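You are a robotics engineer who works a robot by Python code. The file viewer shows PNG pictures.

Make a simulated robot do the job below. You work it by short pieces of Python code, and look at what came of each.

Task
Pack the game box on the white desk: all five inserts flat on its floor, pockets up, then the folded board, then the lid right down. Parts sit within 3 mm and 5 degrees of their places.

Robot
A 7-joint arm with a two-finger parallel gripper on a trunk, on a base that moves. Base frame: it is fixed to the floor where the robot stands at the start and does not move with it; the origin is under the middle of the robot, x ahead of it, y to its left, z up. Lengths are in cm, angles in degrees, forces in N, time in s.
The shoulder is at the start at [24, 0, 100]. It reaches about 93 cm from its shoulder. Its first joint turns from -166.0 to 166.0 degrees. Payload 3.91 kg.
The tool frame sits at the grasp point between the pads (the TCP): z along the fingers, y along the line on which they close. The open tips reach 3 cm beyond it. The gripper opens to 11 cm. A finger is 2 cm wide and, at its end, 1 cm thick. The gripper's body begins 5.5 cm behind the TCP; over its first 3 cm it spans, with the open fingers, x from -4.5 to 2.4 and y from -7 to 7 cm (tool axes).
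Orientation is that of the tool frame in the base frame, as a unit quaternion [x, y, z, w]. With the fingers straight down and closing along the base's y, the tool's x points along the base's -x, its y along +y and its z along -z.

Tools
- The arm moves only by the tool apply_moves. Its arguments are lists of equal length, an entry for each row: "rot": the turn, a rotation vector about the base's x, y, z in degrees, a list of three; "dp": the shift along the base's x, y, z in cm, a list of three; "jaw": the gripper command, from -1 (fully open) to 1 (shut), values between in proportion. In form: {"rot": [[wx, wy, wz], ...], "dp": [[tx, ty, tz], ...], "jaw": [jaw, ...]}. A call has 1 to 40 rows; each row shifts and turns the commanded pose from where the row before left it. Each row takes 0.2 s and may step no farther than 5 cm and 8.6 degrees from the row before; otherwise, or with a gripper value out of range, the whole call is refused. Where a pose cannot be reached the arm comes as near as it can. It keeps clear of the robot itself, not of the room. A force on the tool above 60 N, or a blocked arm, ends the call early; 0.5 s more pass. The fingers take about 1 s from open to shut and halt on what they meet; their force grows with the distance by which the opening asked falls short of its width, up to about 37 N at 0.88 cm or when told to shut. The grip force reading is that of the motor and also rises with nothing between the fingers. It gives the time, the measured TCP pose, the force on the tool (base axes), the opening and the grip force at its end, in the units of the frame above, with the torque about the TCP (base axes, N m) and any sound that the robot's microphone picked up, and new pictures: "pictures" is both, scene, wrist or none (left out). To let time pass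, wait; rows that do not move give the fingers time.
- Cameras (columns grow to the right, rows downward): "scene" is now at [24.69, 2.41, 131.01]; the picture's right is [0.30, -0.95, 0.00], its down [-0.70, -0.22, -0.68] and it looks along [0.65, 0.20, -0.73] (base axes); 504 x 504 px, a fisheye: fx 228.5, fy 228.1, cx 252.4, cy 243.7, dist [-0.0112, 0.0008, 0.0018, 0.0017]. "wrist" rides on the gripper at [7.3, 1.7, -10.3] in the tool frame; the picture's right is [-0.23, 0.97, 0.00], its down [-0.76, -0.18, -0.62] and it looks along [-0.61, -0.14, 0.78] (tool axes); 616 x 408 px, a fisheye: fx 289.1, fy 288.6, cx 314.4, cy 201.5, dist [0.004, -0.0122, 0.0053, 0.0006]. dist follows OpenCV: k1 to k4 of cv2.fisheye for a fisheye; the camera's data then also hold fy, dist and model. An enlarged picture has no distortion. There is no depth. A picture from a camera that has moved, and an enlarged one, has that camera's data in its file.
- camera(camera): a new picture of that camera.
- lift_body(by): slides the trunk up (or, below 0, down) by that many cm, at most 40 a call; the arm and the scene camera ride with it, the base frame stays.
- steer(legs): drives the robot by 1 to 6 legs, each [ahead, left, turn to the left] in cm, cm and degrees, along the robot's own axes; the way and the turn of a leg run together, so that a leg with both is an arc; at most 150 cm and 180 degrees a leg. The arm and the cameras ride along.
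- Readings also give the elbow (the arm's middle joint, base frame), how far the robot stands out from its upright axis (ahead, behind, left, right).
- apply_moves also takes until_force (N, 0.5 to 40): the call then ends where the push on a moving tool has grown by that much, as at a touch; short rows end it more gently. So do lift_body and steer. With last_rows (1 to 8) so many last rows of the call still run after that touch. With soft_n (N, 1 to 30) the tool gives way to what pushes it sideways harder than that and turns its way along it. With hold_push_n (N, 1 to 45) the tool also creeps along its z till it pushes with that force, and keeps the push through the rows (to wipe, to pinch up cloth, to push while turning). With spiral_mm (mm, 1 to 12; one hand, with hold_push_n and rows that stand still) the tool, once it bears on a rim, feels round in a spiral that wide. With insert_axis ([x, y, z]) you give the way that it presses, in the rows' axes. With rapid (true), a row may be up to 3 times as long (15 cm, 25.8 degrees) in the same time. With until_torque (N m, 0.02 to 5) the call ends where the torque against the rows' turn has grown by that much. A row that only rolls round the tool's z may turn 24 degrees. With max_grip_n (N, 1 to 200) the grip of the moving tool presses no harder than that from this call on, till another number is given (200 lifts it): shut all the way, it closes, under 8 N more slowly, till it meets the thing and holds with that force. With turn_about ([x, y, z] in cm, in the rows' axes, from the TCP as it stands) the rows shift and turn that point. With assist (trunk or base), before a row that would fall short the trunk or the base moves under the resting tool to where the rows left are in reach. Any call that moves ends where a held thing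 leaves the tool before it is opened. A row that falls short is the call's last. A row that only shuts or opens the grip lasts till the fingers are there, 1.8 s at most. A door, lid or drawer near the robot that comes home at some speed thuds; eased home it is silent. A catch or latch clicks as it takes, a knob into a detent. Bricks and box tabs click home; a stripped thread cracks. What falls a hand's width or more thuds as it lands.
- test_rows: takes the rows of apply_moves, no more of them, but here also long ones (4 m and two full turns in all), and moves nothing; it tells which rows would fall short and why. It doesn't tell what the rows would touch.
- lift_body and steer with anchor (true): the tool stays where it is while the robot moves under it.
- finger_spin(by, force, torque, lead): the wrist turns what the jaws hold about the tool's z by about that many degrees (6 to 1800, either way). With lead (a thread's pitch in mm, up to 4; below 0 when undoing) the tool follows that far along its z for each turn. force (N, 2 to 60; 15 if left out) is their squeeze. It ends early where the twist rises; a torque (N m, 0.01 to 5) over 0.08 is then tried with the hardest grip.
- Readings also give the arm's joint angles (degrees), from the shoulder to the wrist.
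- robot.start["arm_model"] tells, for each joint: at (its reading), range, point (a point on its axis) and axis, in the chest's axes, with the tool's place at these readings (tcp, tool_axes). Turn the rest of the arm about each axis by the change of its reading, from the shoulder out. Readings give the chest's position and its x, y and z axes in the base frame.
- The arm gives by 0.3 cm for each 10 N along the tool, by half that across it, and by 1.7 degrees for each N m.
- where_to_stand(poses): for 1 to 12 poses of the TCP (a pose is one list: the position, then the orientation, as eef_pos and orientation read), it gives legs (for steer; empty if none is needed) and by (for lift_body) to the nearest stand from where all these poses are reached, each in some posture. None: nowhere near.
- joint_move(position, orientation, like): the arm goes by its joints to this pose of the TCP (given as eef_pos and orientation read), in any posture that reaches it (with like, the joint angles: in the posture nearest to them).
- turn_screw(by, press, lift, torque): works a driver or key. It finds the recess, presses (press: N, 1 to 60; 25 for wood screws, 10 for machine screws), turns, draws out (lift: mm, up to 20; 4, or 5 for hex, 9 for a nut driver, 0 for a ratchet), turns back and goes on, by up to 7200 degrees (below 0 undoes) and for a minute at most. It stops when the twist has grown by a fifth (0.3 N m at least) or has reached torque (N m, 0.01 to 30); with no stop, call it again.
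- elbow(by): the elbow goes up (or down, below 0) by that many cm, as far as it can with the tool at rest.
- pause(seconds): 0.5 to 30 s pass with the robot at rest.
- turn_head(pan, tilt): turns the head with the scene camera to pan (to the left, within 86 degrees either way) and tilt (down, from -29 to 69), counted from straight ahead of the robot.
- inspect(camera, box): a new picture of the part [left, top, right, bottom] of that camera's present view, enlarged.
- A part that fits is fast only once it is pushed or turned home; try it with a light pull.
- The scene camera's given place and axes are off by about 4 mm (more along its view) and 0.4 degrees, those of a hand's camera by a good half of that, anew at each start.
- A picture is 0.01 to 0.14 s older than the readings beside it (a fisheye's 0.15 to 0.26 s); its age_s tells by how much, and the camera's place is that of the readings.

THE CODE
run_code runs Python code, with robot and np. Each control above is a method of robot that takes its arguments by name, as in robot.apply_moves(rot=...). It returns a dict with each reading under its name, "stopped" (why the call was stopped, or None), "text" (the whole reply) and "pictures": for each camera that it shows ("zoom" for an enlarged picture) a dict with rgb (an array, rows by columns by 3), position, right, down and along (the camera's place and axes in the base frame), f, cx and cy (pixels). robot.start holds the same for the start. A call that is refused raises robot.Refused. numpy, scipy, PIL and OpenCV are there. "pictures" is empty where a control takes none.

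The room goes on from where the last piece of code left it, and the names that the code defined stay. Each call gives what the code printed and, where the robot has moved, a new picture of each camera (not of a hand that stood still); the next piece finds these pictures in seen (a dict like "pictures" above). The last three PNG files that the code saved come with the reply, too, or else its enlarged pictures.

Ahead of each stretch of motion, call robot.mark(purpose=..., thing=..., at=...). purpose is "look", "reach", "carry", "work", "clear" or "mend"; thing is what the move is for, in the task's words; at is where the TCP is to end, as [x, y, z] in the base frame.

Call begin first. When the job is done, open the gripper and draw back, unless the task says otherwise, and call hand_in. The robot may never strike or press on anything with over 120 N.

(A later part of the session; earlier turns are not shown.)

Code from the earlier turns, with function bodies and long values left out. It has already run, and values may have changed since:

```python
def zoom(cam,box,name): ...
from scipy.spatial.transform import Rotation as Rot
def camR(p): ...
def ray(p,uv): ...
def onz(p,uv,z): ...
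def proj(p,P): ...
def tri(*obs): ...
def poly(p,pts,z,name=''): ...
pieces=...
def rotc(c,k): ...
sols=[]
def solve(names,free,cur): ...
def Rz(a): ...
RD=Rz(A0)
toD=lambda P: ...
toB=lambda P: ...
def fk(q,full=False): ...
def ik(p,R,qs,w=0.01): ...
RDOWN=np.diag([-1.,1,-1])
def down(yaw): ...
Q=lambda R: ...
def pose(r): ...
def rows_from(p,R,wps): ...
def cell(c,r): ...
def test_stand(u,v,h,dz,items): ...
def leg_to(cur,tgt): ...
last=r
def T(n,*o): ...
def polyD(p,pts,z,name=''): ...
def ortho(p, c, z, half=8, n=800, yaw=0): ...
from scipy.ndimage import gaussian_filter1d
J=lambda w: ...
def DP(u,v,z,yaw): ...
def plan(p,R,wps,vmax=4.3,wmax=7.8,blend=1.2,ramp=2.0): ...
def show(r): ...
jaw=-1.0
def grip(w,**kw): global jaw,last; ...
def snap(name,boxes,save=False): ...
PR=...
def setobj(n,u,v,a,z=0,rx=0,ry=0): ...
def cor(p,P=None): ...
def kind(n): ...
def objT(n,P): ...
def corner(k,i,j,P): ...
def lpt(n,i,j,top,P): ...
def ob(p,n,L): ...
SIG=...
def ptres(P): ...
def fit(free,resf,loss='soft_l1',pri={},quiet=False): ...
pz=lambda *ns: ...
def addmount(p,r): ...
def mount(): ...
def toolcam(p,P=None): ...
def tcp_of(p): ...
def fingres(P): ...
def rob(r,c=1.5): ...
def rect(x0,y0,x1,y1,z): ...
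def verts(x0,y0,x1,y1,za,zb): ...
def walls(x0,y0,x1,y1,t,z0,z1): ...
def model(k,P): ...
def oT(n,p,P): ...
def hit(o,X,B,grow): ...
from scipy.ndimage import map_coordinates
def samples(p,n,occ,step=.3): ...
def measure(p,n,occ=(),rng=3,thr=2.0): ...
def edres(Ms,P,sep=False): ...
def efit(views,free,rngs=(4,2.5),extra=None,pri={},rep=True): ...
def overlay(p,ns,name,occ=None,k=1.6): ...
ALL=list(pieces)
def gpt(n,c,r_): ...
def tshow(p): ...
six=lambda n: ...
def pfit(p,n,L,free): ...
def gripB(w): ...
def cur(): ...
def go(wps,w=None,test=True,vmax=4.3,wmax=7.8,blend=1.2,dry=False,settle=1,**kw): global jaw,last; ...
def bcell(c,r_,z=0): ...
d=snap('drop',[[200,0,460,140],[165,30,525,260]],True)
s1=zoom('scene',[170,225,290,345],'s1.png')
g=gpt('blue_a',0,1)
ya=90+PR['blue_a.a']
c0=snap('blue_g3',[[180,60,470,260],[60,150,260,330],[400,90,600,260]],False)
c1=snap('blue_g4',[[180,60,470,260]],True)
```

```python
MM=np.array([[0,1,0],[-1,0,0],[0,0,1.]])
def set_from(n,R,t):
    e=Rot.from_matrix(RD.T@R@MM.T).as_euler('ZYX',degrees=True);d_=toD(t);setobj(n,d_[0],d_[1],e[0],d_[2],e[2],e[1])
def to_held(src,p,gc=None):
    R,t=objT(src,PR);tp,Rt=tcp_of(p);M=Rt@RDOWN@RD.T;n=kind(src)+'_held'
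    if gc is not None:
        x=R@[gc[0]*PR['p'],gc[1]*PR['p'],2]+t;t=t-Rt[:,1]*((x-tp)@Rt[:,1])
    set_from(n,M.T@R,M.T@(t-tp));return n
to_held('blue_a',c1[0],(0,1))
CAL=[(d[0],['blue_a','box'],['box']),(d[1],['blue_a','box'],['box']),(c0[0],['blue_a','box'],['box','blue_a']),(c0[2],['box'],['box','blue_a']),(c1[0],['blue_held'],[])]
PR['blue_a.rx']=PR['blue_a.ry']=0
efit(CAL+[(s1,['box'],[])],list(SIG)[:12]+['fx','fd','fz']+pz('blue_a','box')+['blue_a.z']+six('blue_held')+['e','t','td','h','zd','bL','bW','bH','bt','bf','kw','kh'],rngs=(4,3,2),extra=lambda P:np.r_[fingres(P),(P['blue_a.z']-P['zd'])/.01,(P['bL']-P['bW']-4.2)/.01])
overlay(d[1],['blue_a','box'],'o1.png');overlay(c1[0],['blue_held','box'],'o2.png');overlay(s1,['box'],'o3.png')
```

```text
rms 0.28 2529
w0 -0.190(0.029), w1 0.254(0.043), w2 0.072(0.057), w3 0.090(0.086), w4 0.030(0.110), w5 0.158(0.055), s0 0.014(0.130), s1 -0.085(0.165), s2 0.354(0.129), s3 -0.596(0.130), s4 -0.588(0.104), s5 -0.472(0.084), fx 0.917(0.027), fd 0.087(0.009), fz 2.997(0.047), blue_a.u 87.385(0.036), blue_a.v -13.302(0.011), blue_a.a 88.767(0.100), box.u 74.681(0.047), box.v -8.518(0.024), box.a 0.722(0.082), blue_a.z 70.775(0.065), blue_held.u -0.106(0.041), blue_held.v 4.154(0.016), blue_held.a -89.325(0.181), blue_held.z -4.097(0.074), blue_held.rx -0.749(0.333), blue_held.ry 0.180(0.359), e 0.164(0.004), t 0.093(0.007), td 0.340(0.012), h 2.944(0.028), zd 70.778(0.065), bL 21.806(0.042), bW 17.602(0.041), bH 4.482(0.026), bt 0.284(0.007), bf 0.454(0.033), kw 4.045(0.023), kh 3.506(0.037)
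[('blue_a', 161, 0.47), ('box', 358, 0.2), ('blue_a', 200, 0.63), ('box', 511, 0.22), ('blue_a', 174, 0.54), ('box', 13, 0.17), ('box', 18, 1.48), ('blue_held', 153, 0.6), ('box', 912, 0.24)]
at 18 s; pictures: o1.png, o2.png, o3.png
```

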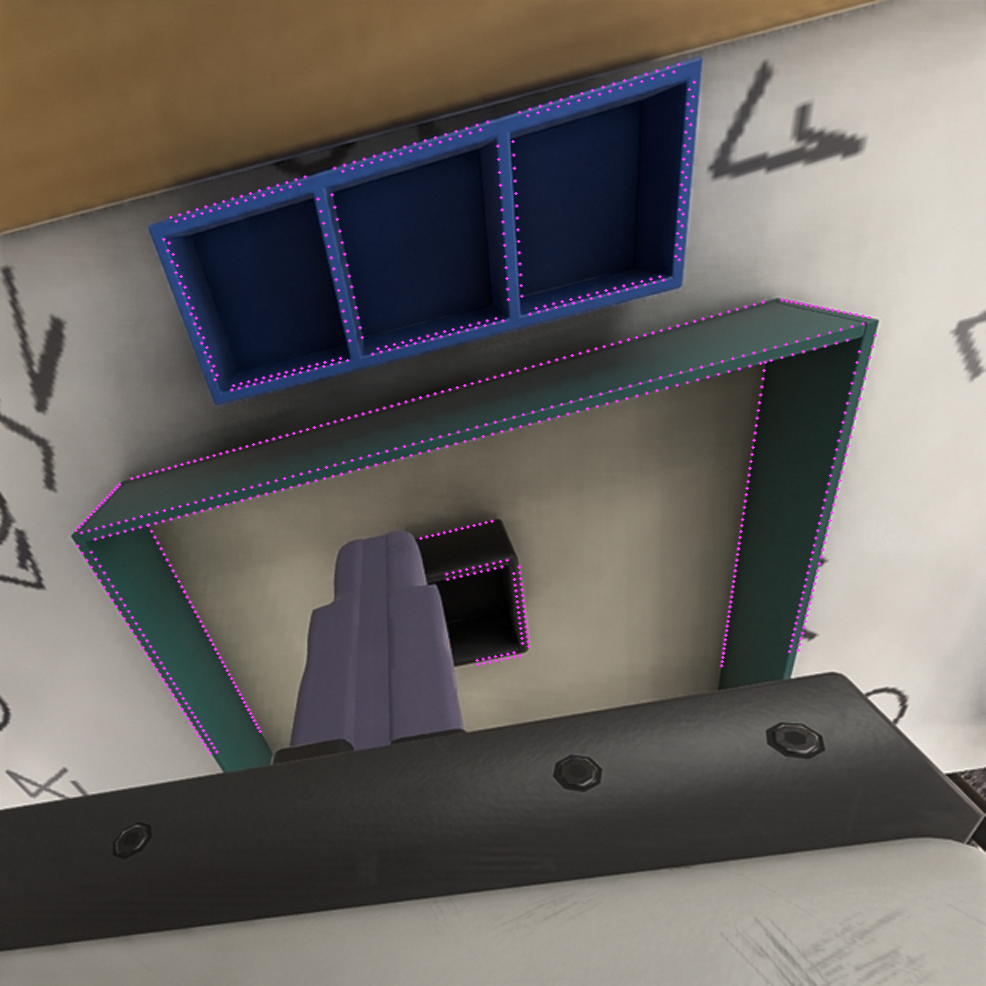

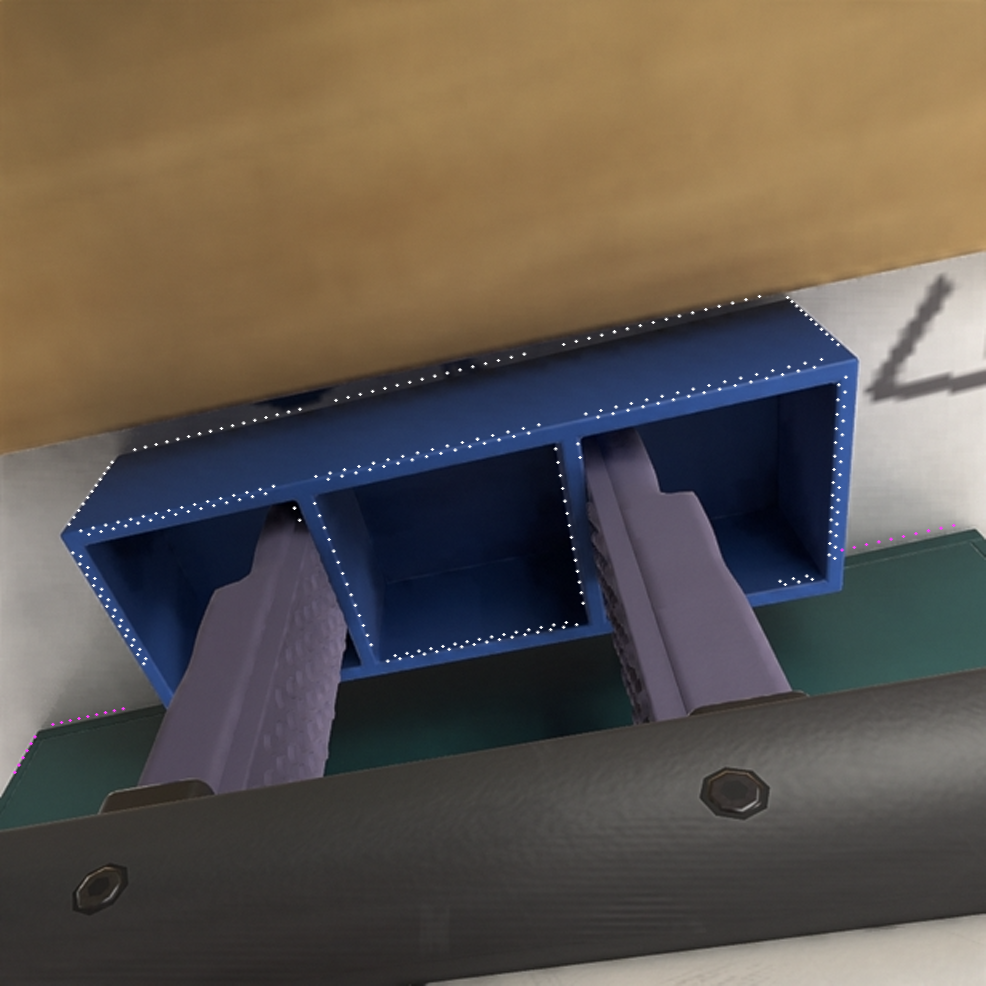

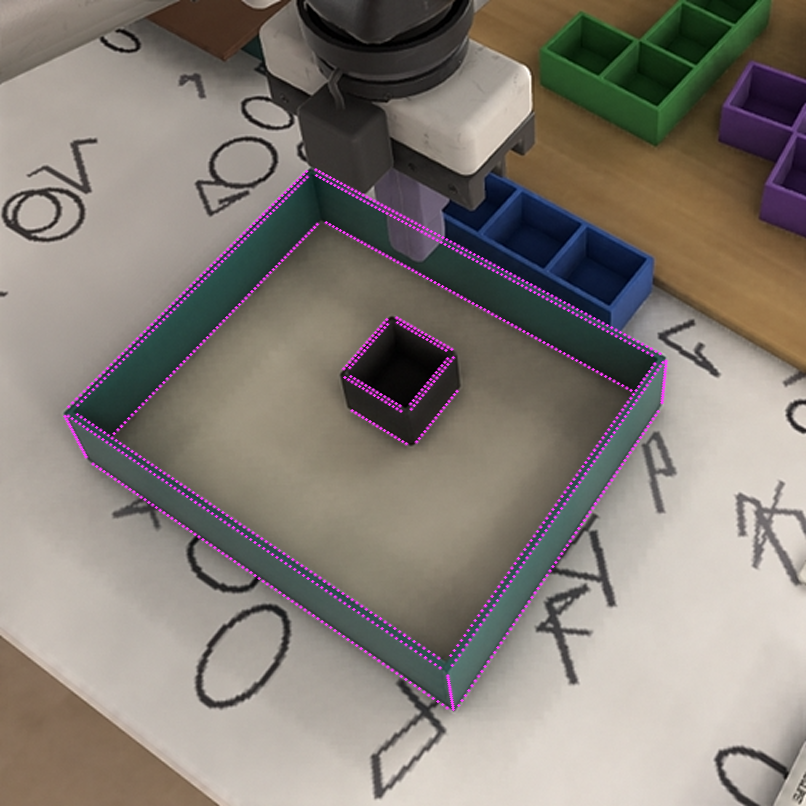

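```python
PR.update(e=0.09,t=.235,td=.245,h=3.0,w0=-.087,w1=.22,w2=.075,w3=-.197,w4=-.3,w5=.266)
def polar(k):
    E=model(k,PR)[0]
    if k not in pieces: return np.zeros(len(E),bool)
    P=dict(PR);P['t']+=.01;P['td']+=.01;return np.abs(model(k,P)[0]-E).sum((1,2))>1e-6
def profiles(p,n,occ,rng,sig=.6):
    I,S,uv,tn=samples(p,n,occ)
    if len(I)==0: return None
    nn=np.c_[-tn[:,1],tn[:,0]];ks=np.arange(-rng-2,rng+2.01,.25);ts=np.arange(-3,4)
    G=uv[:,None,None]+ks[None,:,None,None]*nn[:,None,None]+ts[None,None,:,None]*tn[:,None,None]
    im=np.sqrt(p['rgb'].astype(np.float32)+10)*22
    pr=np.stack([map_coordinates(im[...,c],[G[...,1],G[...,0]],order=1,mode='nearest').mean(2) for c in range(3)],-1)
    gv=gaussian_filter1d(pr,sig*4,axis=1,order=1)*4;g=np.linalg.norm(gv,axis=2)
    g[polar(kind(n))[I][:,None]&(gv.sum(2)<0)]=0
    return I,S,uv,nn,ks,g
def measure(p,n,occ=(),rng=3,thr=2.0):
    x=profiles(p,n,occ,rng)
    if x is None: return None
    I,S,uv,nn,ks,g=x;keep=[];off=[]
    for i in range(len(I)):
        x=g[i];pk=[j for j in range(8,len(ks)-8) if x[j]>=x[j-1] and x[j]>x[j+1] and x[j]>thr]
        if not pk: continue
        j=max(pk,key=lambda j:np.sqrt(x[j])*np.exp(-.5*(ks[j]/(rng*.7))**2))
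        keep.append(i);off.append(ks[j]+.25*.5*(x[j-1]-x[j+1])/(x[j-1]-2*x[j]+x[j+1]))
    if not keep: return None
    return dict(p=p,n=n,I=I[keep],S=S[keep],uv=uv[keep]+nn[keep]*np.array(off)[:,None],nn=nn[keep])
import itertools
def coarse(ps,n,occ=(),span=(.6,.6,1.5,.2)):
    keys=pz(n)+[n+'.z'];dat=[]
    for p in ps:
        x=profiles(p,n,occ,45,1.0)
        if x is None: continue
        I,S,uv,nn,ks,g=x;m=dict(p=p,n=n,I=I,S=S,uv=uv,nn=nn);Jm=[]
        for k in keys:
            P=dict(PR);P[k]+=.01;Jm.append(edres([m],P)/.01)
        dat.append((np.array(Jm),ks,gaussian_filter1d(np.sqrt(np.minimum(g,25)),3,axis=1)))
    c=np.zeros(4);sp=np.array(span,float)
    for ns in((25,25,7,5),(7,7,5,5)):
        G=np.array(list(itertools.product(*[np.linspace(-a,a,k if a else 1) for a,k in zip(sp,ns)])))+c;sc=0
        for Jm,ks,g in dat:
            ix=np.clip(((G@Jm-ks[0])*4).round().astype(int),0,len(ks)-1);sc=sc+g[np.arange(len(g))[None],ix].sum(1)
        c=G[np.argmax(sc)];sp=2*sp/(np.array(ns)-1)
    for k,x in zip(keys,c): PR[k]+=x
    print('coarse',n,c)
for p in (d[0],d[1],c0[0],c1[0]):
    PR['blue_a.rx']=PR['blue_a.ry']=0
    coarse([p],'blue_a',['box']);efit([(p,['blue_a'],['box'])],pz('blue_a')+['blue_a.z','e','t','td'],rngs=(3,2))
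to_held('blue_a',c1[0])
efit([(c1[0],['blue_held'],[])],six('blue_held'),rngs=(3,2))
coarse(d,'box');efit([(p,['box'],[]) for p in d],six('box'),rngs=(3,2))
overlay(c1[0],['blue_held','box'],'o2.png')
```

```text
coarse blue_a [-0.22  0.05 -0.25  0.2 ]
rms 0.11 246
blue_a.u 87.174(0.006), blue_a.v -13.237(0.006), blue_a.a 88.627(0.058), blue_a.z 70.955(0.033), e 0.058(0.007), t 0.283(0.007), td 0.289(0.017)
[('blue_a', 246, 0.14)]
coarse blue_a [ 0.   -0.02  0.   -0.05]
rms 0.09 246
blue_a.u 87.180(0.009), blue_a.v -13.237(0.009), blue_a.a 88.624(0.082), blue_a.z 70.951(0.047), e 0.057(0.010), t 0.285(0.009), td 0.291(0.024)
[('blue_a', 246, 0.09)]
coarse blue_a [ 0.07 -0.1   0.   -0.15]
rms 0.2 249
blue_a.u 87.240(0.021), blue_a.v -13.338(0.008), blue_a.a 88.481(0.079), blue_a.z 70.806(0.029), e 0.057(0.011), t 0.277(0.009), td 0.317(0.018)
[('blue_a', 249, 0.37)]
coarse blue_a [-0.12 -0.22 -0.25  0.15]
rms 0.23 231
blue_a.u 87.139(0.024), blue_a.v -13.555(0.008), blue_a.a 88.253(0.081), blue_a.z 70.983(0.032), e 0.058(0.013), t 0.275(0.009), td 0.293(0.030)
[('blue_a', 231, 0.35)]
rms 0.17 233
blue_held.u 0.239(0.015), blue_held.v 4.205(0.007), blue_held.a -90.185(0.129), blue_held.z -4.151(0.026), blue_held.rx 0.757(0.186), blue_held.ry -0.068(0.264)
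[('blue_held', 233, 0.21)]
coarse box [-0.07  0.07 -0.25  0.  ]
rms 0.2 869
box.u 74.599(0.008), box.v -8.459(0.007), box.a 0.433(0.044), box.z 0.026(0.012), box.rx 0.142(0.107), box.ry 0.180(0.083)
[('box', 357, 0.23), ('box', 512, 0.2)]
at 18 s; pictures: o2.png
```

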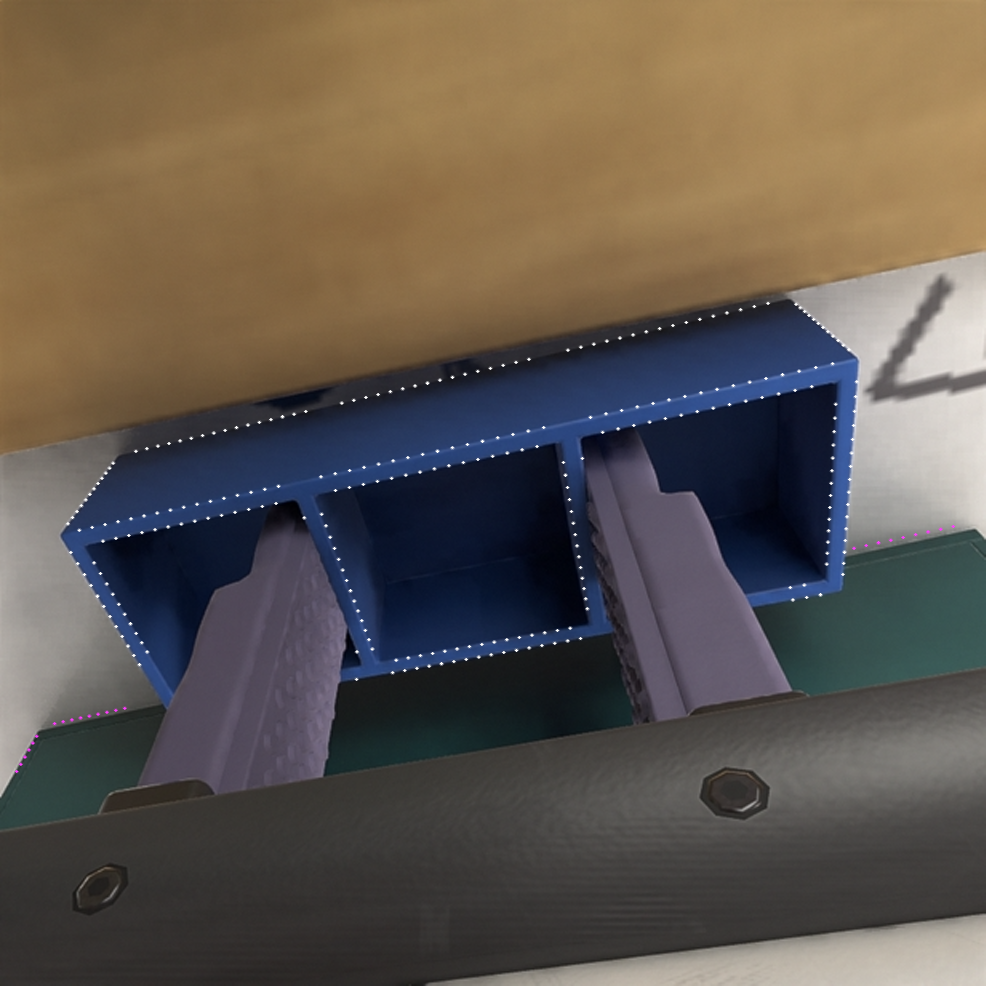

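```python
PR.update(e=.058,t=.28,td=.29);PR['zd']+=PR['box.z'];PR['box.z']=PR['box.rx']=PR['box.ry']=0
SOL=sols[0]
CMD=[toB([87.25,-9.32,74.9]),RD@Rot.from_euler('ZYX',[178.5,.4,.1],degrees=True).as_matrix()@RDOWN]
def go(wps,w=None,test=True,vmax=4.3,wmax=7.8,blend=1.2,dry=False,settle=2,rel=False,**kw):
    global last,jaw,CMD
    if w is not None and not dry: jaw=J(w)
    S=cur() if rel else CMD
    dp,rot=plan(*S,wps,vmax,wmax,blend)
    if test or dry:
        t=robot.test_rows(dp=dp,rot=rot,jaw=[jaw]*len(dp))['text']
        if dry: print(len(dp),t);return
        if 'every row' not in t: raise RuntimeError(t)
    dp+=[[0,0,0]]*settle;rot+=[[0,0,0]]*settle
    last=robot.apply_moves(dp=dp,rot=rot,jaw=[jaw]*len(dp),**kw);show(last)
    addmount(robot.camera(camera='wrist')['pictures']['wrist'],last)
    CMD=[CMD[0]+wps[-1][0]-S[0],wps[-1][1]@S[1].T@CMD[1]]
    if last['stopped']: CMD=list(cur())
    p,R=cur();print('  err to target',toD(p-wps[-1][0]),toD(Rot.from_matrix(R@wps[-1][1].T).as_rotvec(degrees=True)),'to cmd',toD(p-CMD[0]))
    return last
def target(k,dz=0,bias=(0,0)):
    Rb,tb=objT('box',PR);q,cs=SOL[k];c,r_=cs[0]
    return Rb@Rz(90*q),Rb@[(c-2)*PR['p']+bias[0],(r_-1.5)*PR['p']+bias[1],PR['bf']+dz]+tb
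def place(k,dz,bias=(0,0)):
    Rg,tg=target(k,dz,bias);Rh,th=objT(k+'_held',PR);M=Rg@Rh.T
    return tg-M@th,M@RD@RDOWN.T
def where(n,p=None):
    k=kind(n);R,t=oT(n,p,PR);Rg,tg=target(k);Rb,tb=objT('box',PR);m=np.r_[np.mean(pieces[k],0)*PR['p'],0]
    print(n,'centre off (right, far, up)',((R@m+t)-(Rg@m+tg))@Rb,'rot',Rot.from_matrix(Rb.T@R@Rg.T@Rb).as_rotvec(degrees=True))
PR['blue_held.rx']=0.4;PR['blue_held.ry']=0
bias=(-.05,.02)
H=place('blue',4.7,bias);print(toD(H[0]))
up=lambda P,dz:(P[0]+[0,0,dz],P[1])
robot.mark(purpose='carry',thing='blue insert',at=place('blue',0,bias)[0].tolist())
go([up(CMD,6.3),up(H,.8),H+(.6,)],vmax=1.8)
def boxlook(name,k,boxes,placed=(),k_ov=0):
    z=snap(name,boxes);tshow(z[0]);n=k+'_held';occ=['box',n]+list(placed)
    coarse(z[:1],n,[],(.3,.3,1,.1));efit([(p,[n],['box']) for p in z],six(n),rngs=(3,2))
    coarse(z[-1:],'box',occ,(.3,.3,.6,0));efit([(p,['box'],occ) for p in z],pz('box')+['zd'],rngs=(3,2))
    where(n,z[0]);overlay(z[-1],occ,'o1.png');return z
e0=boxlook('blue_p0','blue',[[180,60,470,260],[170,30,560,270]])
```

```text
[81.08 -4.15 80.11]
t 21.1 D [81.37 -4.16 80.08] ypr [-179.47    0.1     0.13] F [-0.37 -0.21 -1.2 ] Tq [ 0.02 -0.04  0.03] w 4.4 gf 36.2 stop None 
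  q [-89.1, 96.3, 93.1, 114.0, 85.3, 84.5, -9.5] elbow [ 45.29  -1.81 103.77]
   ['mean force: [0.11, -0.07, -0.57]', "joints allow a turn about the tool's z of: [180.0, -160.0]"]
  err to target [ 0.29 -0.07 -0.01] [-0.23  0.3  -0.12] to cmd [ 0.29 -0.07 -0.01]
tcp from cam [81.38 -4.23 80.1 ] [-179.5     0.1     0.23]
coarse blue_held [-0.01  0.01  0.    0.  ]
rms 0.23 466
blue_held.u 0.230(0.013), blue_held.v 4.213(0.006), blue_held.a -90.228(0.113), blue_held.z -4.157(0.022), blue_held.rx 0.200(0.175), blue_held.ry -0.031(0.227)
[('blue_held', 232, 0.34), ('blue_held', 234, 0.37)]
coarse box [-0.03  0.   -0.1   0.  ]
rms 0.17 529
box.u 74.555(0.007), box.v -8.478(0.016), box.a 0.276(0.042), zd 70.767(0.021)
[('box', 186, 0.43), ('box', 343, 0.22)]
blue_held centre off (right, far, up) [0.01 0.34 4.73] rot [-0.1  -0.19 -0.  ]
at 21 s; pictures: scene, wrist, o1.png
```

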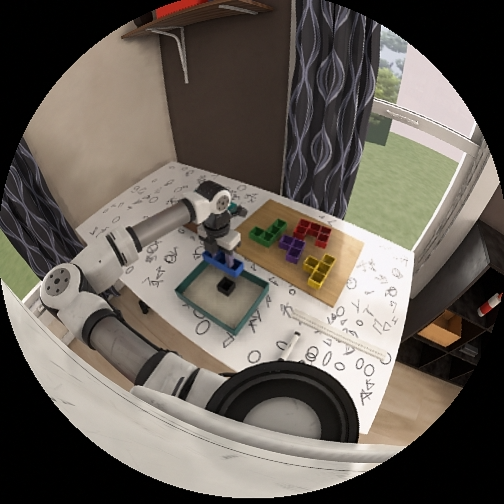

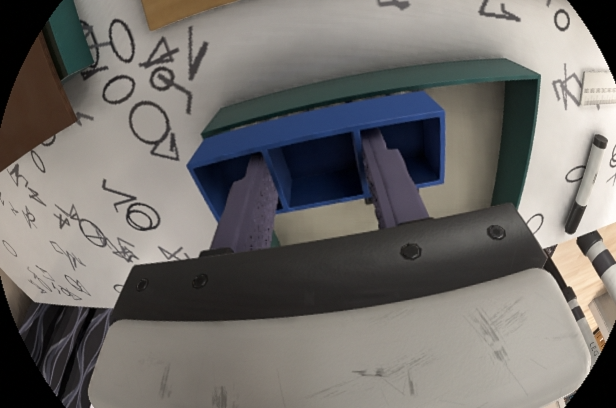

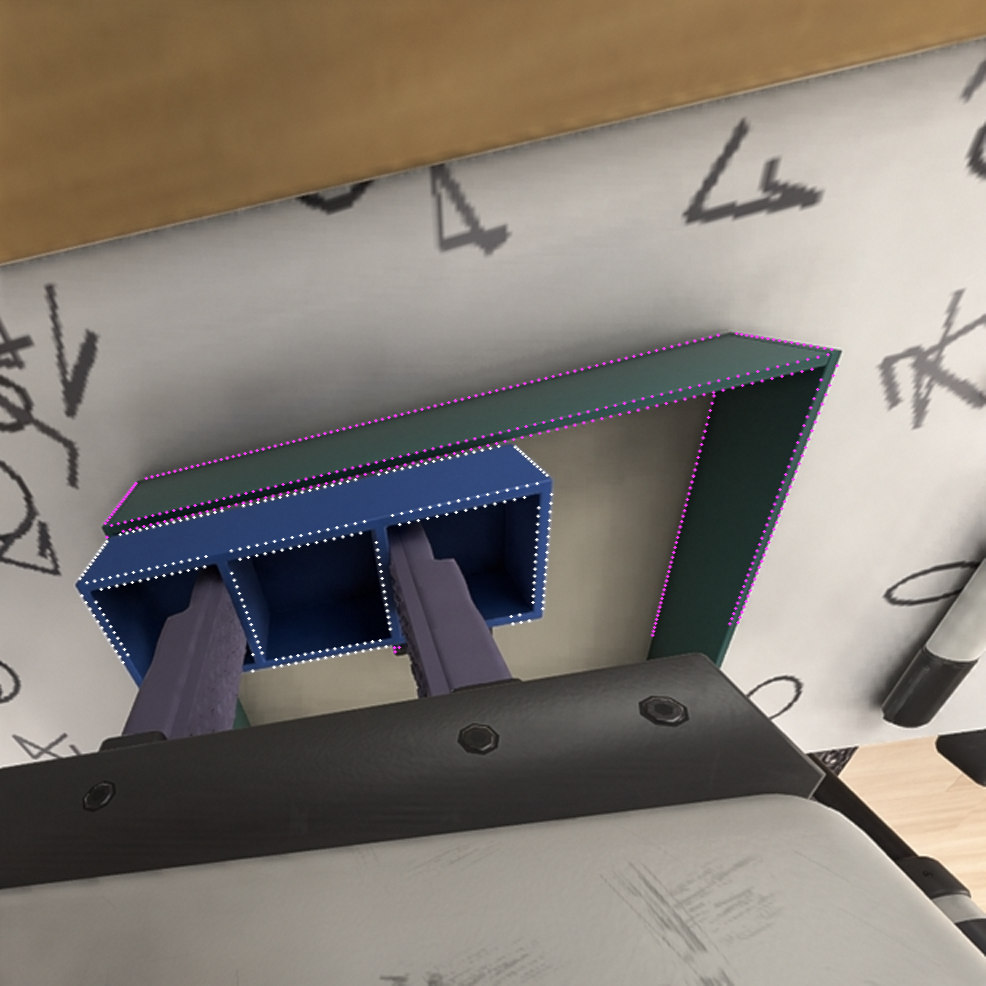

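```python
def now(k): where(k+'_held',robot.camera(camera='wrist')['pictures']['wrist'])
go([place('blue',4.2,bias)],rel=True,vmax=.5,blend=.6,settle=1);now('blue')
```

```text
t 22.0 D [81.   -4.09 79.52] ypr [-179.47    0.57    0.08] F [-0.26 -0.55 -0.6 ] Tq [ 0.02 -0.02  0.01] w 4.4 gf 36.9 stop None 
  q [-90.2, 96.0, 93.6, 114.9, 86.2, 83.7, -9.4] elbow [ 44.81  -2.03 103.72]
   ["joints allow a turn about the tool's z of: [180.0, -160.0]"]
  err to target [-0.24  0.09  0.02] [-0.04 -0.4   0.04] to cmd [0.05 0.02 0.01]
blue_held centre off (right, far, up) [-0.14 -0.19  4.22] rot [ 0.39 -0.04  0.04]
at 22 s; pictures: scene, wrist
```

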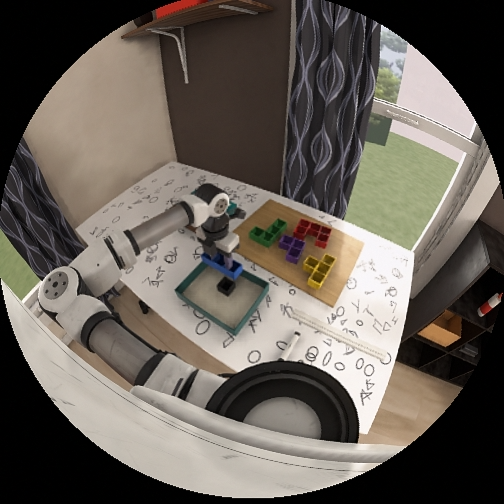

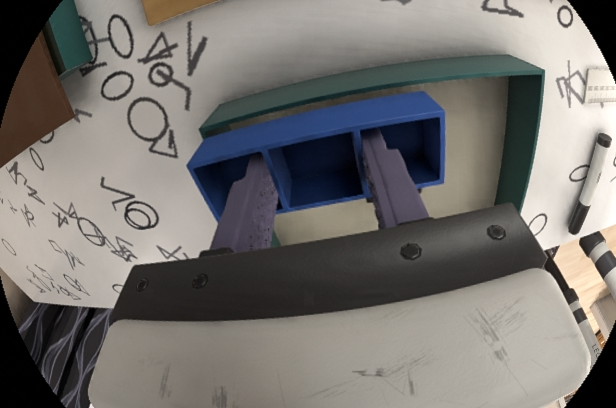

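```python
bias=(0,.03)
go([place('blue',3.3,bias)],vmax=.4,blend=.6,settle=1,until_force=5);now('blue')
```

```text
t 23.2 D [81.15 -4.21 78.77] ypr [-179.47    0.1     0.13] F [1.04 0.02 0.1 ] Tq [0.03 0.   0.  ] w 4.4 gf 37.0 stop None 
  q [-89.4, 95.4, 94.6, 114.2, 86.7, 83.5, -9.4] elbow [ 45.15  -2.15 103.03]
   ["joints allow a turn about the tool's z of: [180.0, -160.0]"]
  err to target [0.09 0.05 0.08] [-0.17  0.1   0.02] to cmd [0.09 0.05 0.08]
blue_held centre off (right, far, up) [-0.04  0.11  3.38] rot [-0.1  -0.17  0.02]
at 23 s; pictures: scene, wrist
```

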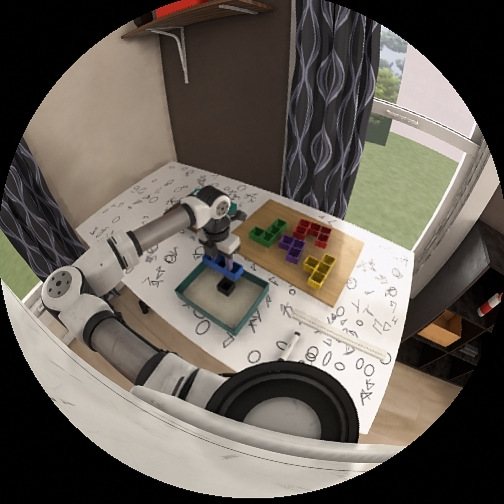

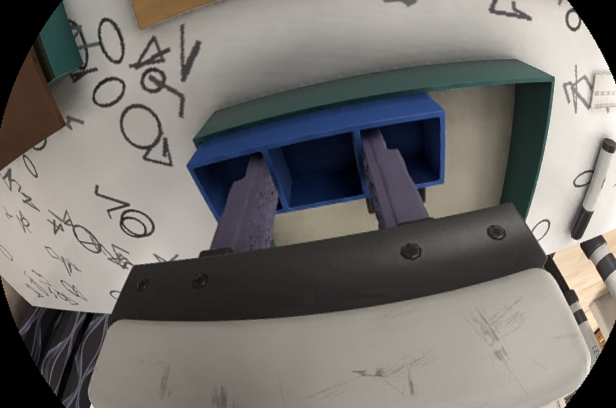

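```python
go([place('blue',2.3,bias),place('blue',-.15,(-.06,.03))],vmax=.5,blend=.6,settle=1,until_force=4);now('blue')
e1=boxlook('blue_p1','blue',[[180,60,470,260],[120,30,600,270]])
```

```text
t 25.7 D [80.93 -4.19 75.5 ] ypr [-179.59    0.24   -0.08] F [0.51 0.69 0.7 ] Tq [-0.01  0.01  0.02] w 4.4 gf 37.2 stop stopped in row 9: the force on the tool changed by as much as was asked; the commanded pose now lies on the row's line, as far along as the tool got 
  q [-89.1, 93.2, 98.2, 114.1, 90.5, 80.9, -9.8] elbow [ 45.17  -1.93 101.32]
   ["joints allow a turn about the tool's z of: [180.0, -160.0]", "stopped in row 9: the force on the tool changed by as much as was asked; the commanded pose now lies on the row's line, as far along as the tool got"]
  err to target [0.06 0.12 0.24] [ 0.03 -0.12 -0.05] to cmd [0. 0. 0.]
blue_held centre off (right, far, up) [-0.18  0.1   0.09] rot [ 0.12  0.03 -0.05]
tcp from cam [81.12 -4.05 75.47] [-179.55    0.32   -0.  ]
coarse blue_held [ 0.04 -0.01  0.    0.  ]
rms 0.2 166
blue_held.u 0.201(0.045), blue_held.v 4.202(0.011), blue_held.a -90.098(0.352), blue_held.z -4.125(0.030), blue_held.rx 0.154(1.259), blue_held.ry 0.230(0.364)
[('blue_held', 81, 0.12), ('blue_held', 85, 0.27)]
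coarse box [0.05 0.08 0.1  0.  ]
rms 0.21 536
box.u 74.599(0.006), box.v -8.359(0.009), box.a 0.348(0.045), zd 70.810(0.010)
[('box', 192, 0.51), ('box', 344, 0.21)]
blue_held centre off (right, far, up) [-0.07  0.08  0.06] rot [ 0.16 -0.23  0.  ]
at 26 s; pictures: scene, wrist, o1.png
```

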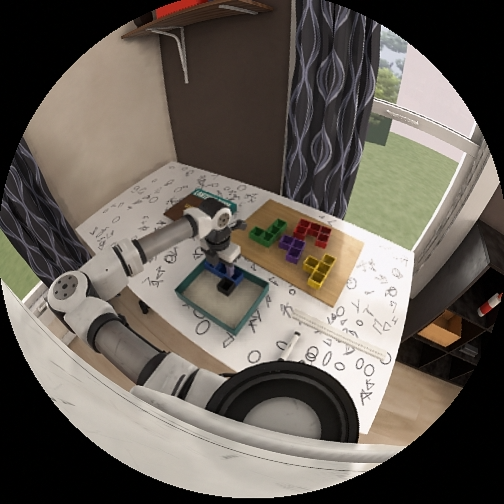

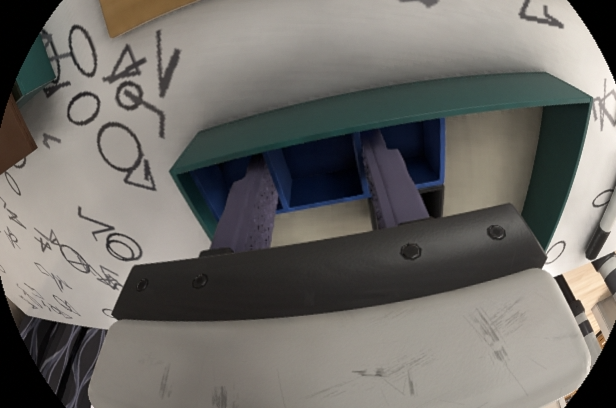

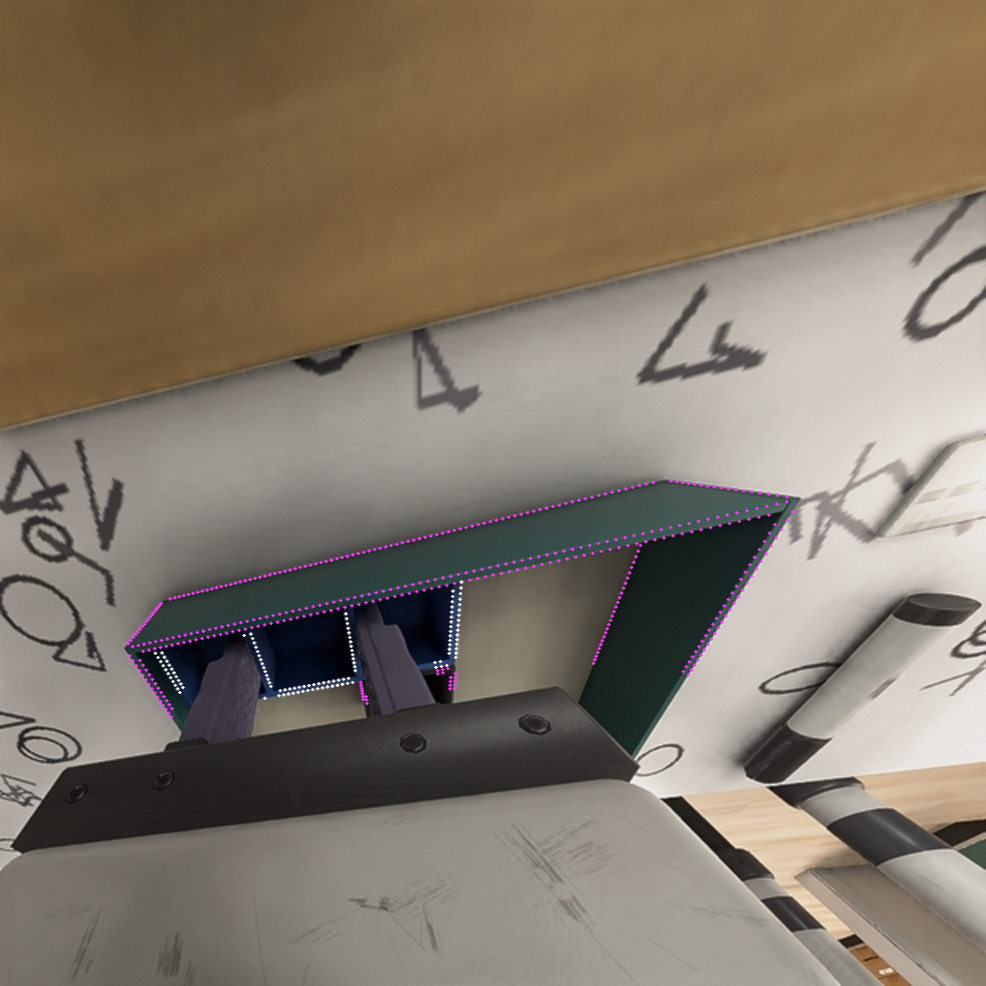

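```python
def go(wps,w=None,test=True,vmax=4.3,wmax=7.8,blend=1.2,dry=False,settle=2,**kw):
    global last,jaw,CMD
    if w is not None and not dry: jaw=J(w)
    dp,rot=plan(*CMD,wps,vmax,wmax,blend)
    if test or dry:
        t=robot.test_rows(dp=dp,rot=rot,jaw=[jaw]*len(dp))['text']
        if dry: print(len(dp),t);return
        if 'every row' not in t: raise RuntimeError(t)
    dp+=[[0,0,0]]*settle;rot+=[[0,0,0]]*settle
    last=robot.apply_moves(dp=dp,rot=rot,jaw=[jaw]*len(dp),**kw);show(last)
    addmount(robot.camera(camera='wrist')['pictures']['wrist'],last)
    p,R=cur()
    if not last['stopped']: CMD=[np.array(wps[-1][0]),wps[-1][1]]
    elif "row's line" in last['stopped']:
        a,B=CMD;c=[]
        for x,y in zip(dp,rot):
            for _ in range(40): a=a+np.array(x)/40;B=Rot.from_rotvec(np.array(y)/40,degrees=True).as_matrix()@B;c.append((a,B))
        CMD=list(min(c,key=lambda x:np.linalg.norm(x[0]-p)))
    else: CMD=[p,R]
    print('  err to target',toD(p-wps[-1][0]),toD(Rot.from_matrix(R@wps[-1][1].T).as_rotvec(degrees=True)),'to cmd',toD(p-CMD[0]))
    return last
p,R=cur();CMD=[p-toB([.06,.125,0]),Rot.from_rotvec(toB([-.03,.12,.05]),degrees=True).as_matrix()@R]
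for n in pieces: PR[n+'.u']-=.25;PR[n+'.v']-=.28;PR[n+'.a']-=.6
PR['zw']=71.9
PLACED=[]
def release(k,w):
    R,t=oT(k+'_held',robot.camera(camera='wrist')['pictures']['wrist'],PR);n=k+'_in';set_from(n,R,t)
    PR[n+'.z']=PR['zd']+PR['bf'];PR[n+'.rx']=PR[n+'.ry']=0;PLACED.append(n)
    robot.mark(purpose='clear',thing=k+' insert',at=(CMD[0]+[0,0,5]).tolist());grip(w)
release('blue',6.2)
g=gpt('green',1,1);print(g)
robot.mark(purpose='reach',thing='green insert',at=toB(g+[0,0,1]).tolist())
go([up(CMD,6)+(2.2,),DP(g[0],g[1],80,90+PR['green.a'])])
def picklook(name,k,box=[150,10,490,260]):
    z=snap(name,[box]);tshow(z[0]);occ=[n for n in pieces if n+'_in' not in PLACED]
    coarse(z,k,occ,(.6,.6,1.5,.2));efit([(z[0],[k],occ)],pz(k)+[k+'.z'],rngs=(3,2));overlay(z[0],[k],'o1.png',occ);return z
gh=picklook('green_h','green')
```

```text
t 26.4 D [80.93 -4.19 75.5 ] ypr [-179.59    0.24   -0.08] F [ 0.12  0.07 -0.7 ] Tq [ 0.05 -0.08  0.01] w 6.16 gf 0.1 stop None 
  q [-89.1, 93.2, 98.2, 114.1, 90.5, 80.9, -9.8] elbow [ 45.38  -1.75 101.46]
   ['mean force: [0.04, -0.12, -0.03]', "joints allow a turn about the tool's z of: [180.0, -160.0]"]
[103.45  -8.84  74.9 ]
t 30.3 D [103.7   -8.77  79.99] ypr [86.7   0.09 -0.07] F [-0.97 -0.14  0.1 ] Tq [ 0.02 -0.04  0.02] w 6.16 gf 0.0 stop None 
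  q [-52.7, 93.3, 93.2, 79.3, 86.1, 87.3, 82.4] elbow [ 67.48  -5.53 101.96]
   ['mean force: [-0.18, 0.08, 0.07]', "joints allow a turn about the tool's z of: [90.0, -250.0]"]
  err to target [ 0.29 -0.02 -0.07] [-0.17 -0.24  0.01] to cmd [ 0.29 -0.02 -0.07]
tcp from cam [103.74  -8.86  79.93] [86.75  0.15 -0.25]
coarse green [ 0.4  -0.17  0.   -0.15]
rms 0.19 318
green.u 99.906(0.010), green.v -4.554(0.014), green.a -3.238(0.108), green.z -0.166(0.028)
[('green', 318, 0.33)]
at 30 s; pictures: scene, wrist, o1.png
```

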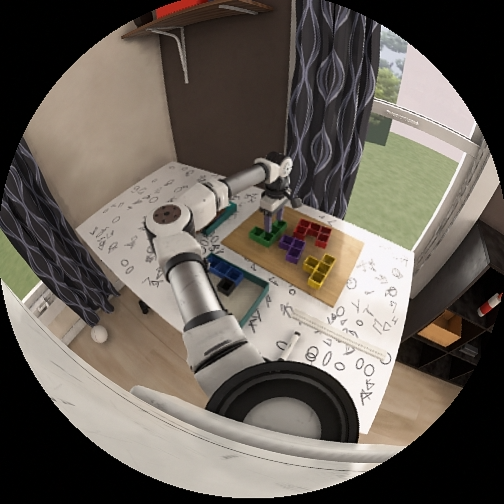

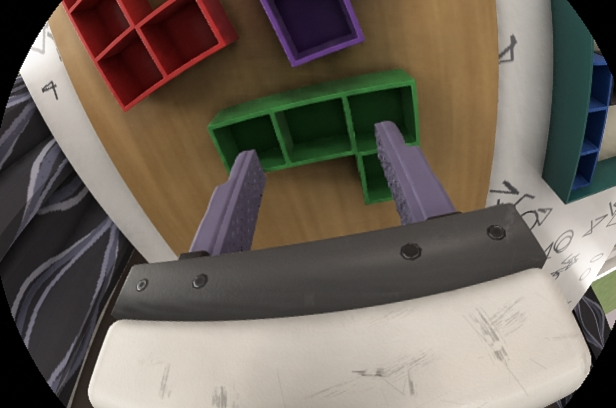

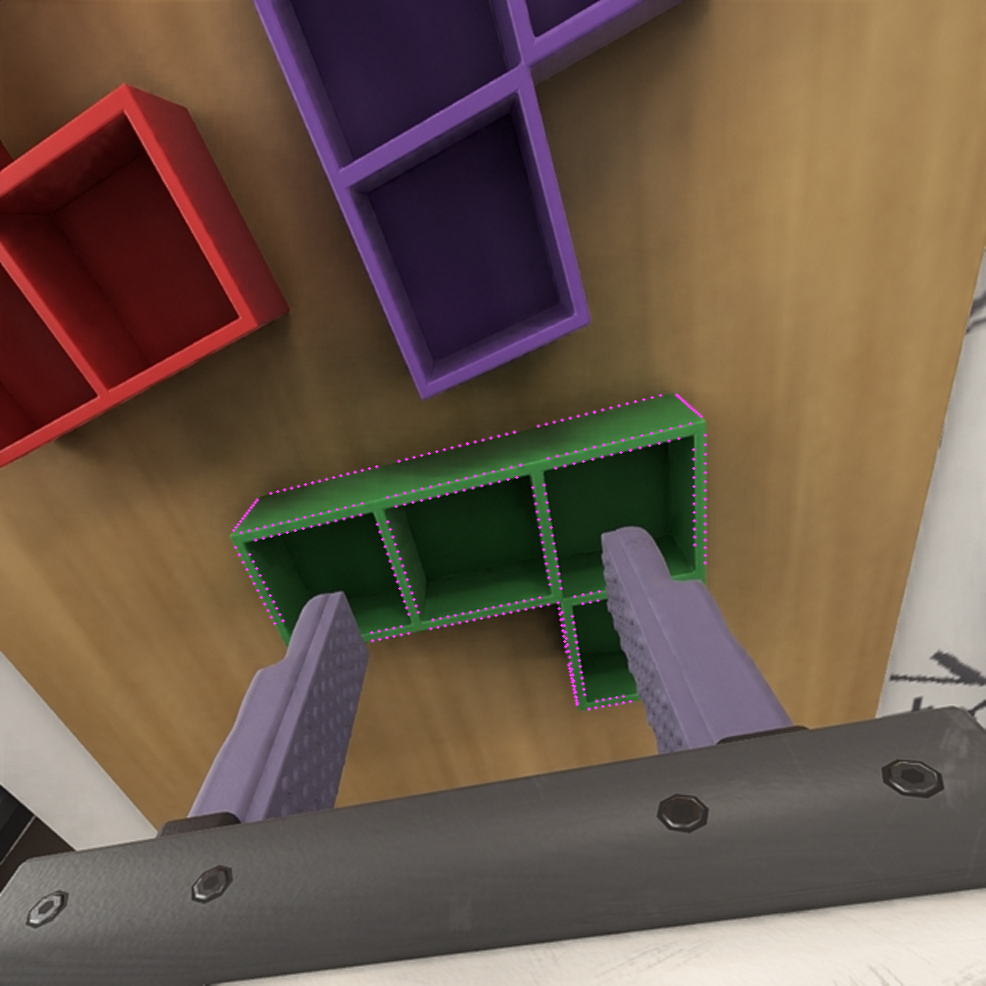

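```python
PR['zw']=71.76;PR['green.z']=-.026
for n in('purple','red'): coarse(gh,n,ALL,(.6,.6,1.5,0));efit([(gh[0],[n],ALL)],pz(n),rngs=(3,2))
def pick(k,gc,yaw0,box=[170,50,480,270]):
    g=gpt(k,*gc);print(g);robot.mark(purpose='reach',thing=k+' insert',at=toB(g+[0,0,1]).tolist())
    G=DP(g[0],g[1],g[2]+1,yaw0+PR[k+'.a'])
    go([up(G,2.8),G],vmax=1.4,settle=0)
    assert last['stopped'] is None and abs(last['ft_force'][2])<3
    grip(0);z=snap(k+'_g',[box]);n=to_held(k,z[0],gc)
    coarse(z,n,[],(.4,.3,1,.2));efit([(z[0],[n],[])],six(n),rngs=(3,2));overlay(z[0],[n],'o1.png');return z
gg=pick('green',(1,1),90)
```

```text
coarse purple [ 0.2  -0.12  0.    0.  ]
rms 0.13 133
purple.u 97.847(0.008), purple.v -15.675(0.012), purple.a 5.639(0.167)
[('purple', 133, 0.17)]
coarse red [ 0.23 -0.25  0.    0.  ]
rms 0.22 168
red.u 109.059(0.010), red.v -17.280(0.006), red.a 6.048(0.158)
[('red', 168, 0.33)]
[103.86  -8.98  74.73]
t 31.9 D [103.98  -8.95  75.57] ypr [86.7   0.09 -0.07] F [ 1.04  0.02 -0.2 ] Tq [ 0.02 -0.02  0.01] w 6.16 gf 0.1 stop None 
  q [-52.0, 90.1, 95.9, 78.4, 88.6, 84.0, 82.4] elbow [ 67.99  -5.68 100.04]
   ["joints allow a turn about the tool's z of: [90.0, -250.0]"]
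  err to target [ 0.08 -0.01  0.  ] [-0.08 -0.19  0.01] to cmd [ 0.08 -0.01  0.  ]
t 33.1 D [103.95  -8.9   75.56] ypr [86.7   0.09 -0.07] F [-0.23  0.27 -0.5 ] Tq [ 0.01 -0.01  0.  ] w 4.39 gf 37.0 stop None 
  q [-52.0, 90.1, 96.0, 78.4, 88.6, 84.0, 82.4] elbow [ 67.99  -5.68 100.04]
   ['mean force: [-0.1, 0.03, 0.08]', "joints allow a turn about the tool's z of: [90.0, -250.0]"]
coarse green_held [ 0.06 -0.01  0.    0.15]
rms 0.16 250
green_held.u 4.252(0.015), green_held.v 4.195(0.012), green_held.a -90.094(0.117), green_held.z -3.773(0.028), green_held.rx 0.580(0.196), green_held.ry 0.135(0.240)
[('green_held', 250, 0.23)]
at 33 s; pictures: scene, wrist, o1.png
```

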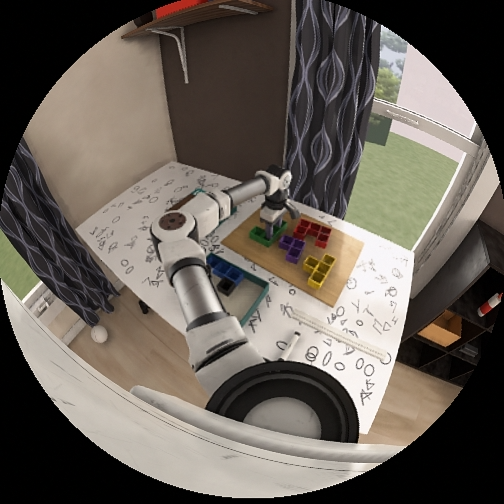

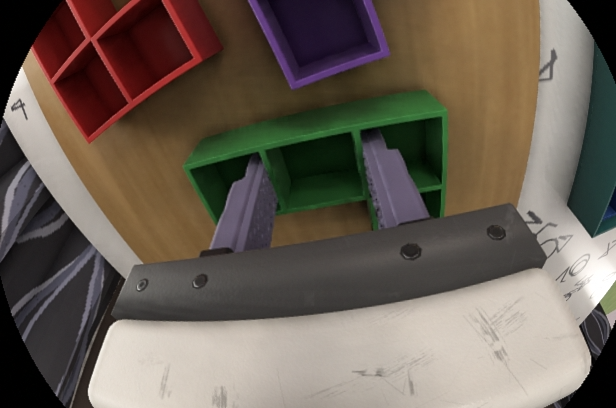

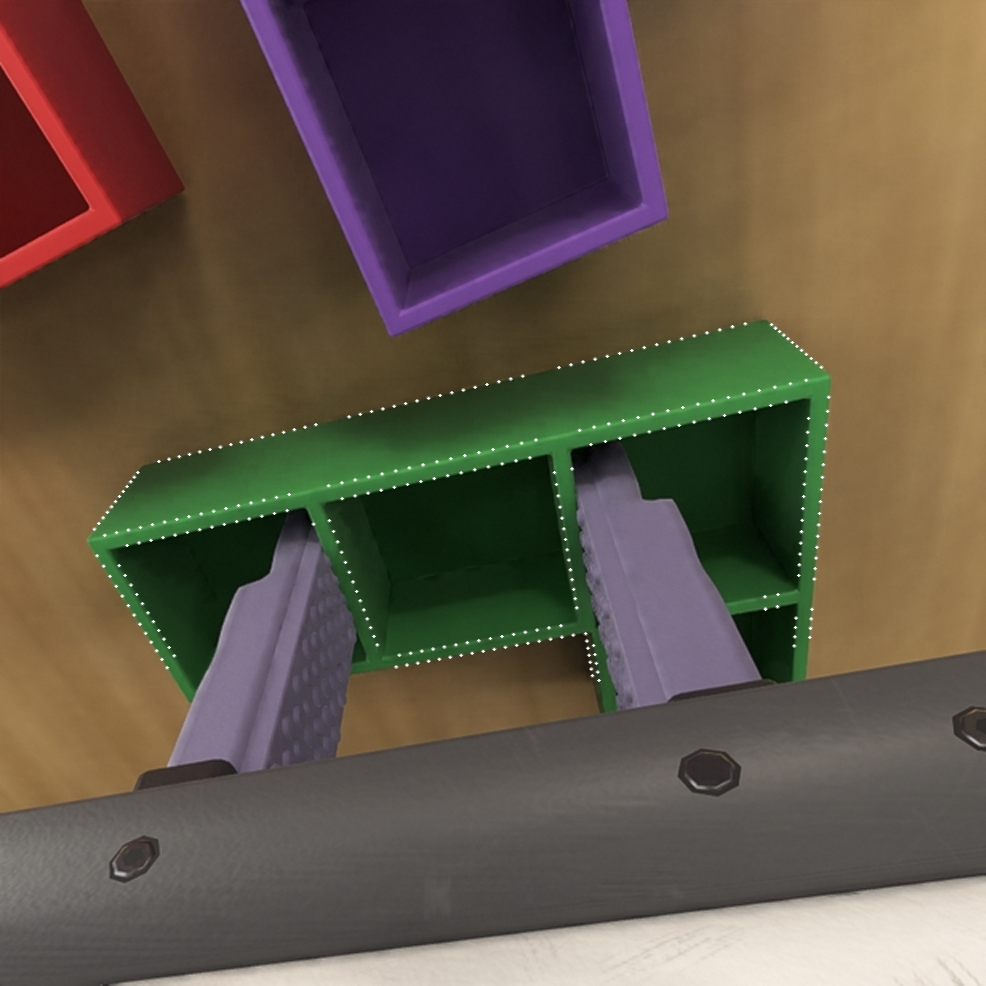

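```python
robot.mark(purpose='carry',thing='green insert',at=place('green',0)[0].tolist())
H=place('green',6,(-.6,.6))
go([up(CMD,5.5)+(2,),H,place('green',3.2,(-.5,.5))+(1.,)],vmax=3.8)
e0=boxlook('green_p0','green',[[170,50,480,270],[70,30,500,290]],PLACED)
```

```text
t 36.8 D [ 73.18 -16.3   78.28] ypr [90.3   0.5  -0.09] F [-0.19  0.05 -1.4 ] Tq [0.   0.05 0.01] w 4.39 gf 37.1 stop None 
  q [-98.8, 93.8, 93.2, 140.8, 89.6, 84.8, 63.4] elbow [ 39.65  -3.12 101.95]
   ['mean force: [-0.05, 0.44, -0.51]', "joints allow a turn about the tool's z of: [100.0, -230.0]"]
  err to target [ 0.11 -0.12  0.09] [ 0.02  0.09 -0.16] to cmd [ 0.11 -0.12  0.09]
tcp from cam [ 73.15 -16.4   78.38] [90.29  0.56 -0.04]
coarse green_held [ 0.   -0.01  0.    0.03]
rms 0.24 499
green_held.u 4.224(0.013), green_held.v 4.192(0.010), green_held.a -90.105(0.103), green_held.z -3.800(0.025), green_held.rx -0.065(0.190), green_held.ry 0.117(0.207)
[('green_held', 251, 0.43), ('green_held', 248, 0.36)]
coarse box [0.22 0.03 0.   0.  ]
rms 0.19 539
box.u 74.819(0.011), box.v -8.333(0.006), box.a 0.354(0.049), zd 70.859(0.014)
[('box', 248, 0.33), ('box', 291, 0.16)]
green_held centre off (right, far, up) [-0.33  0.39  3.25] rot [-0.07 -0.62 -0.17]
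at 37 s; pictures: scene, wrist, o1.png
```

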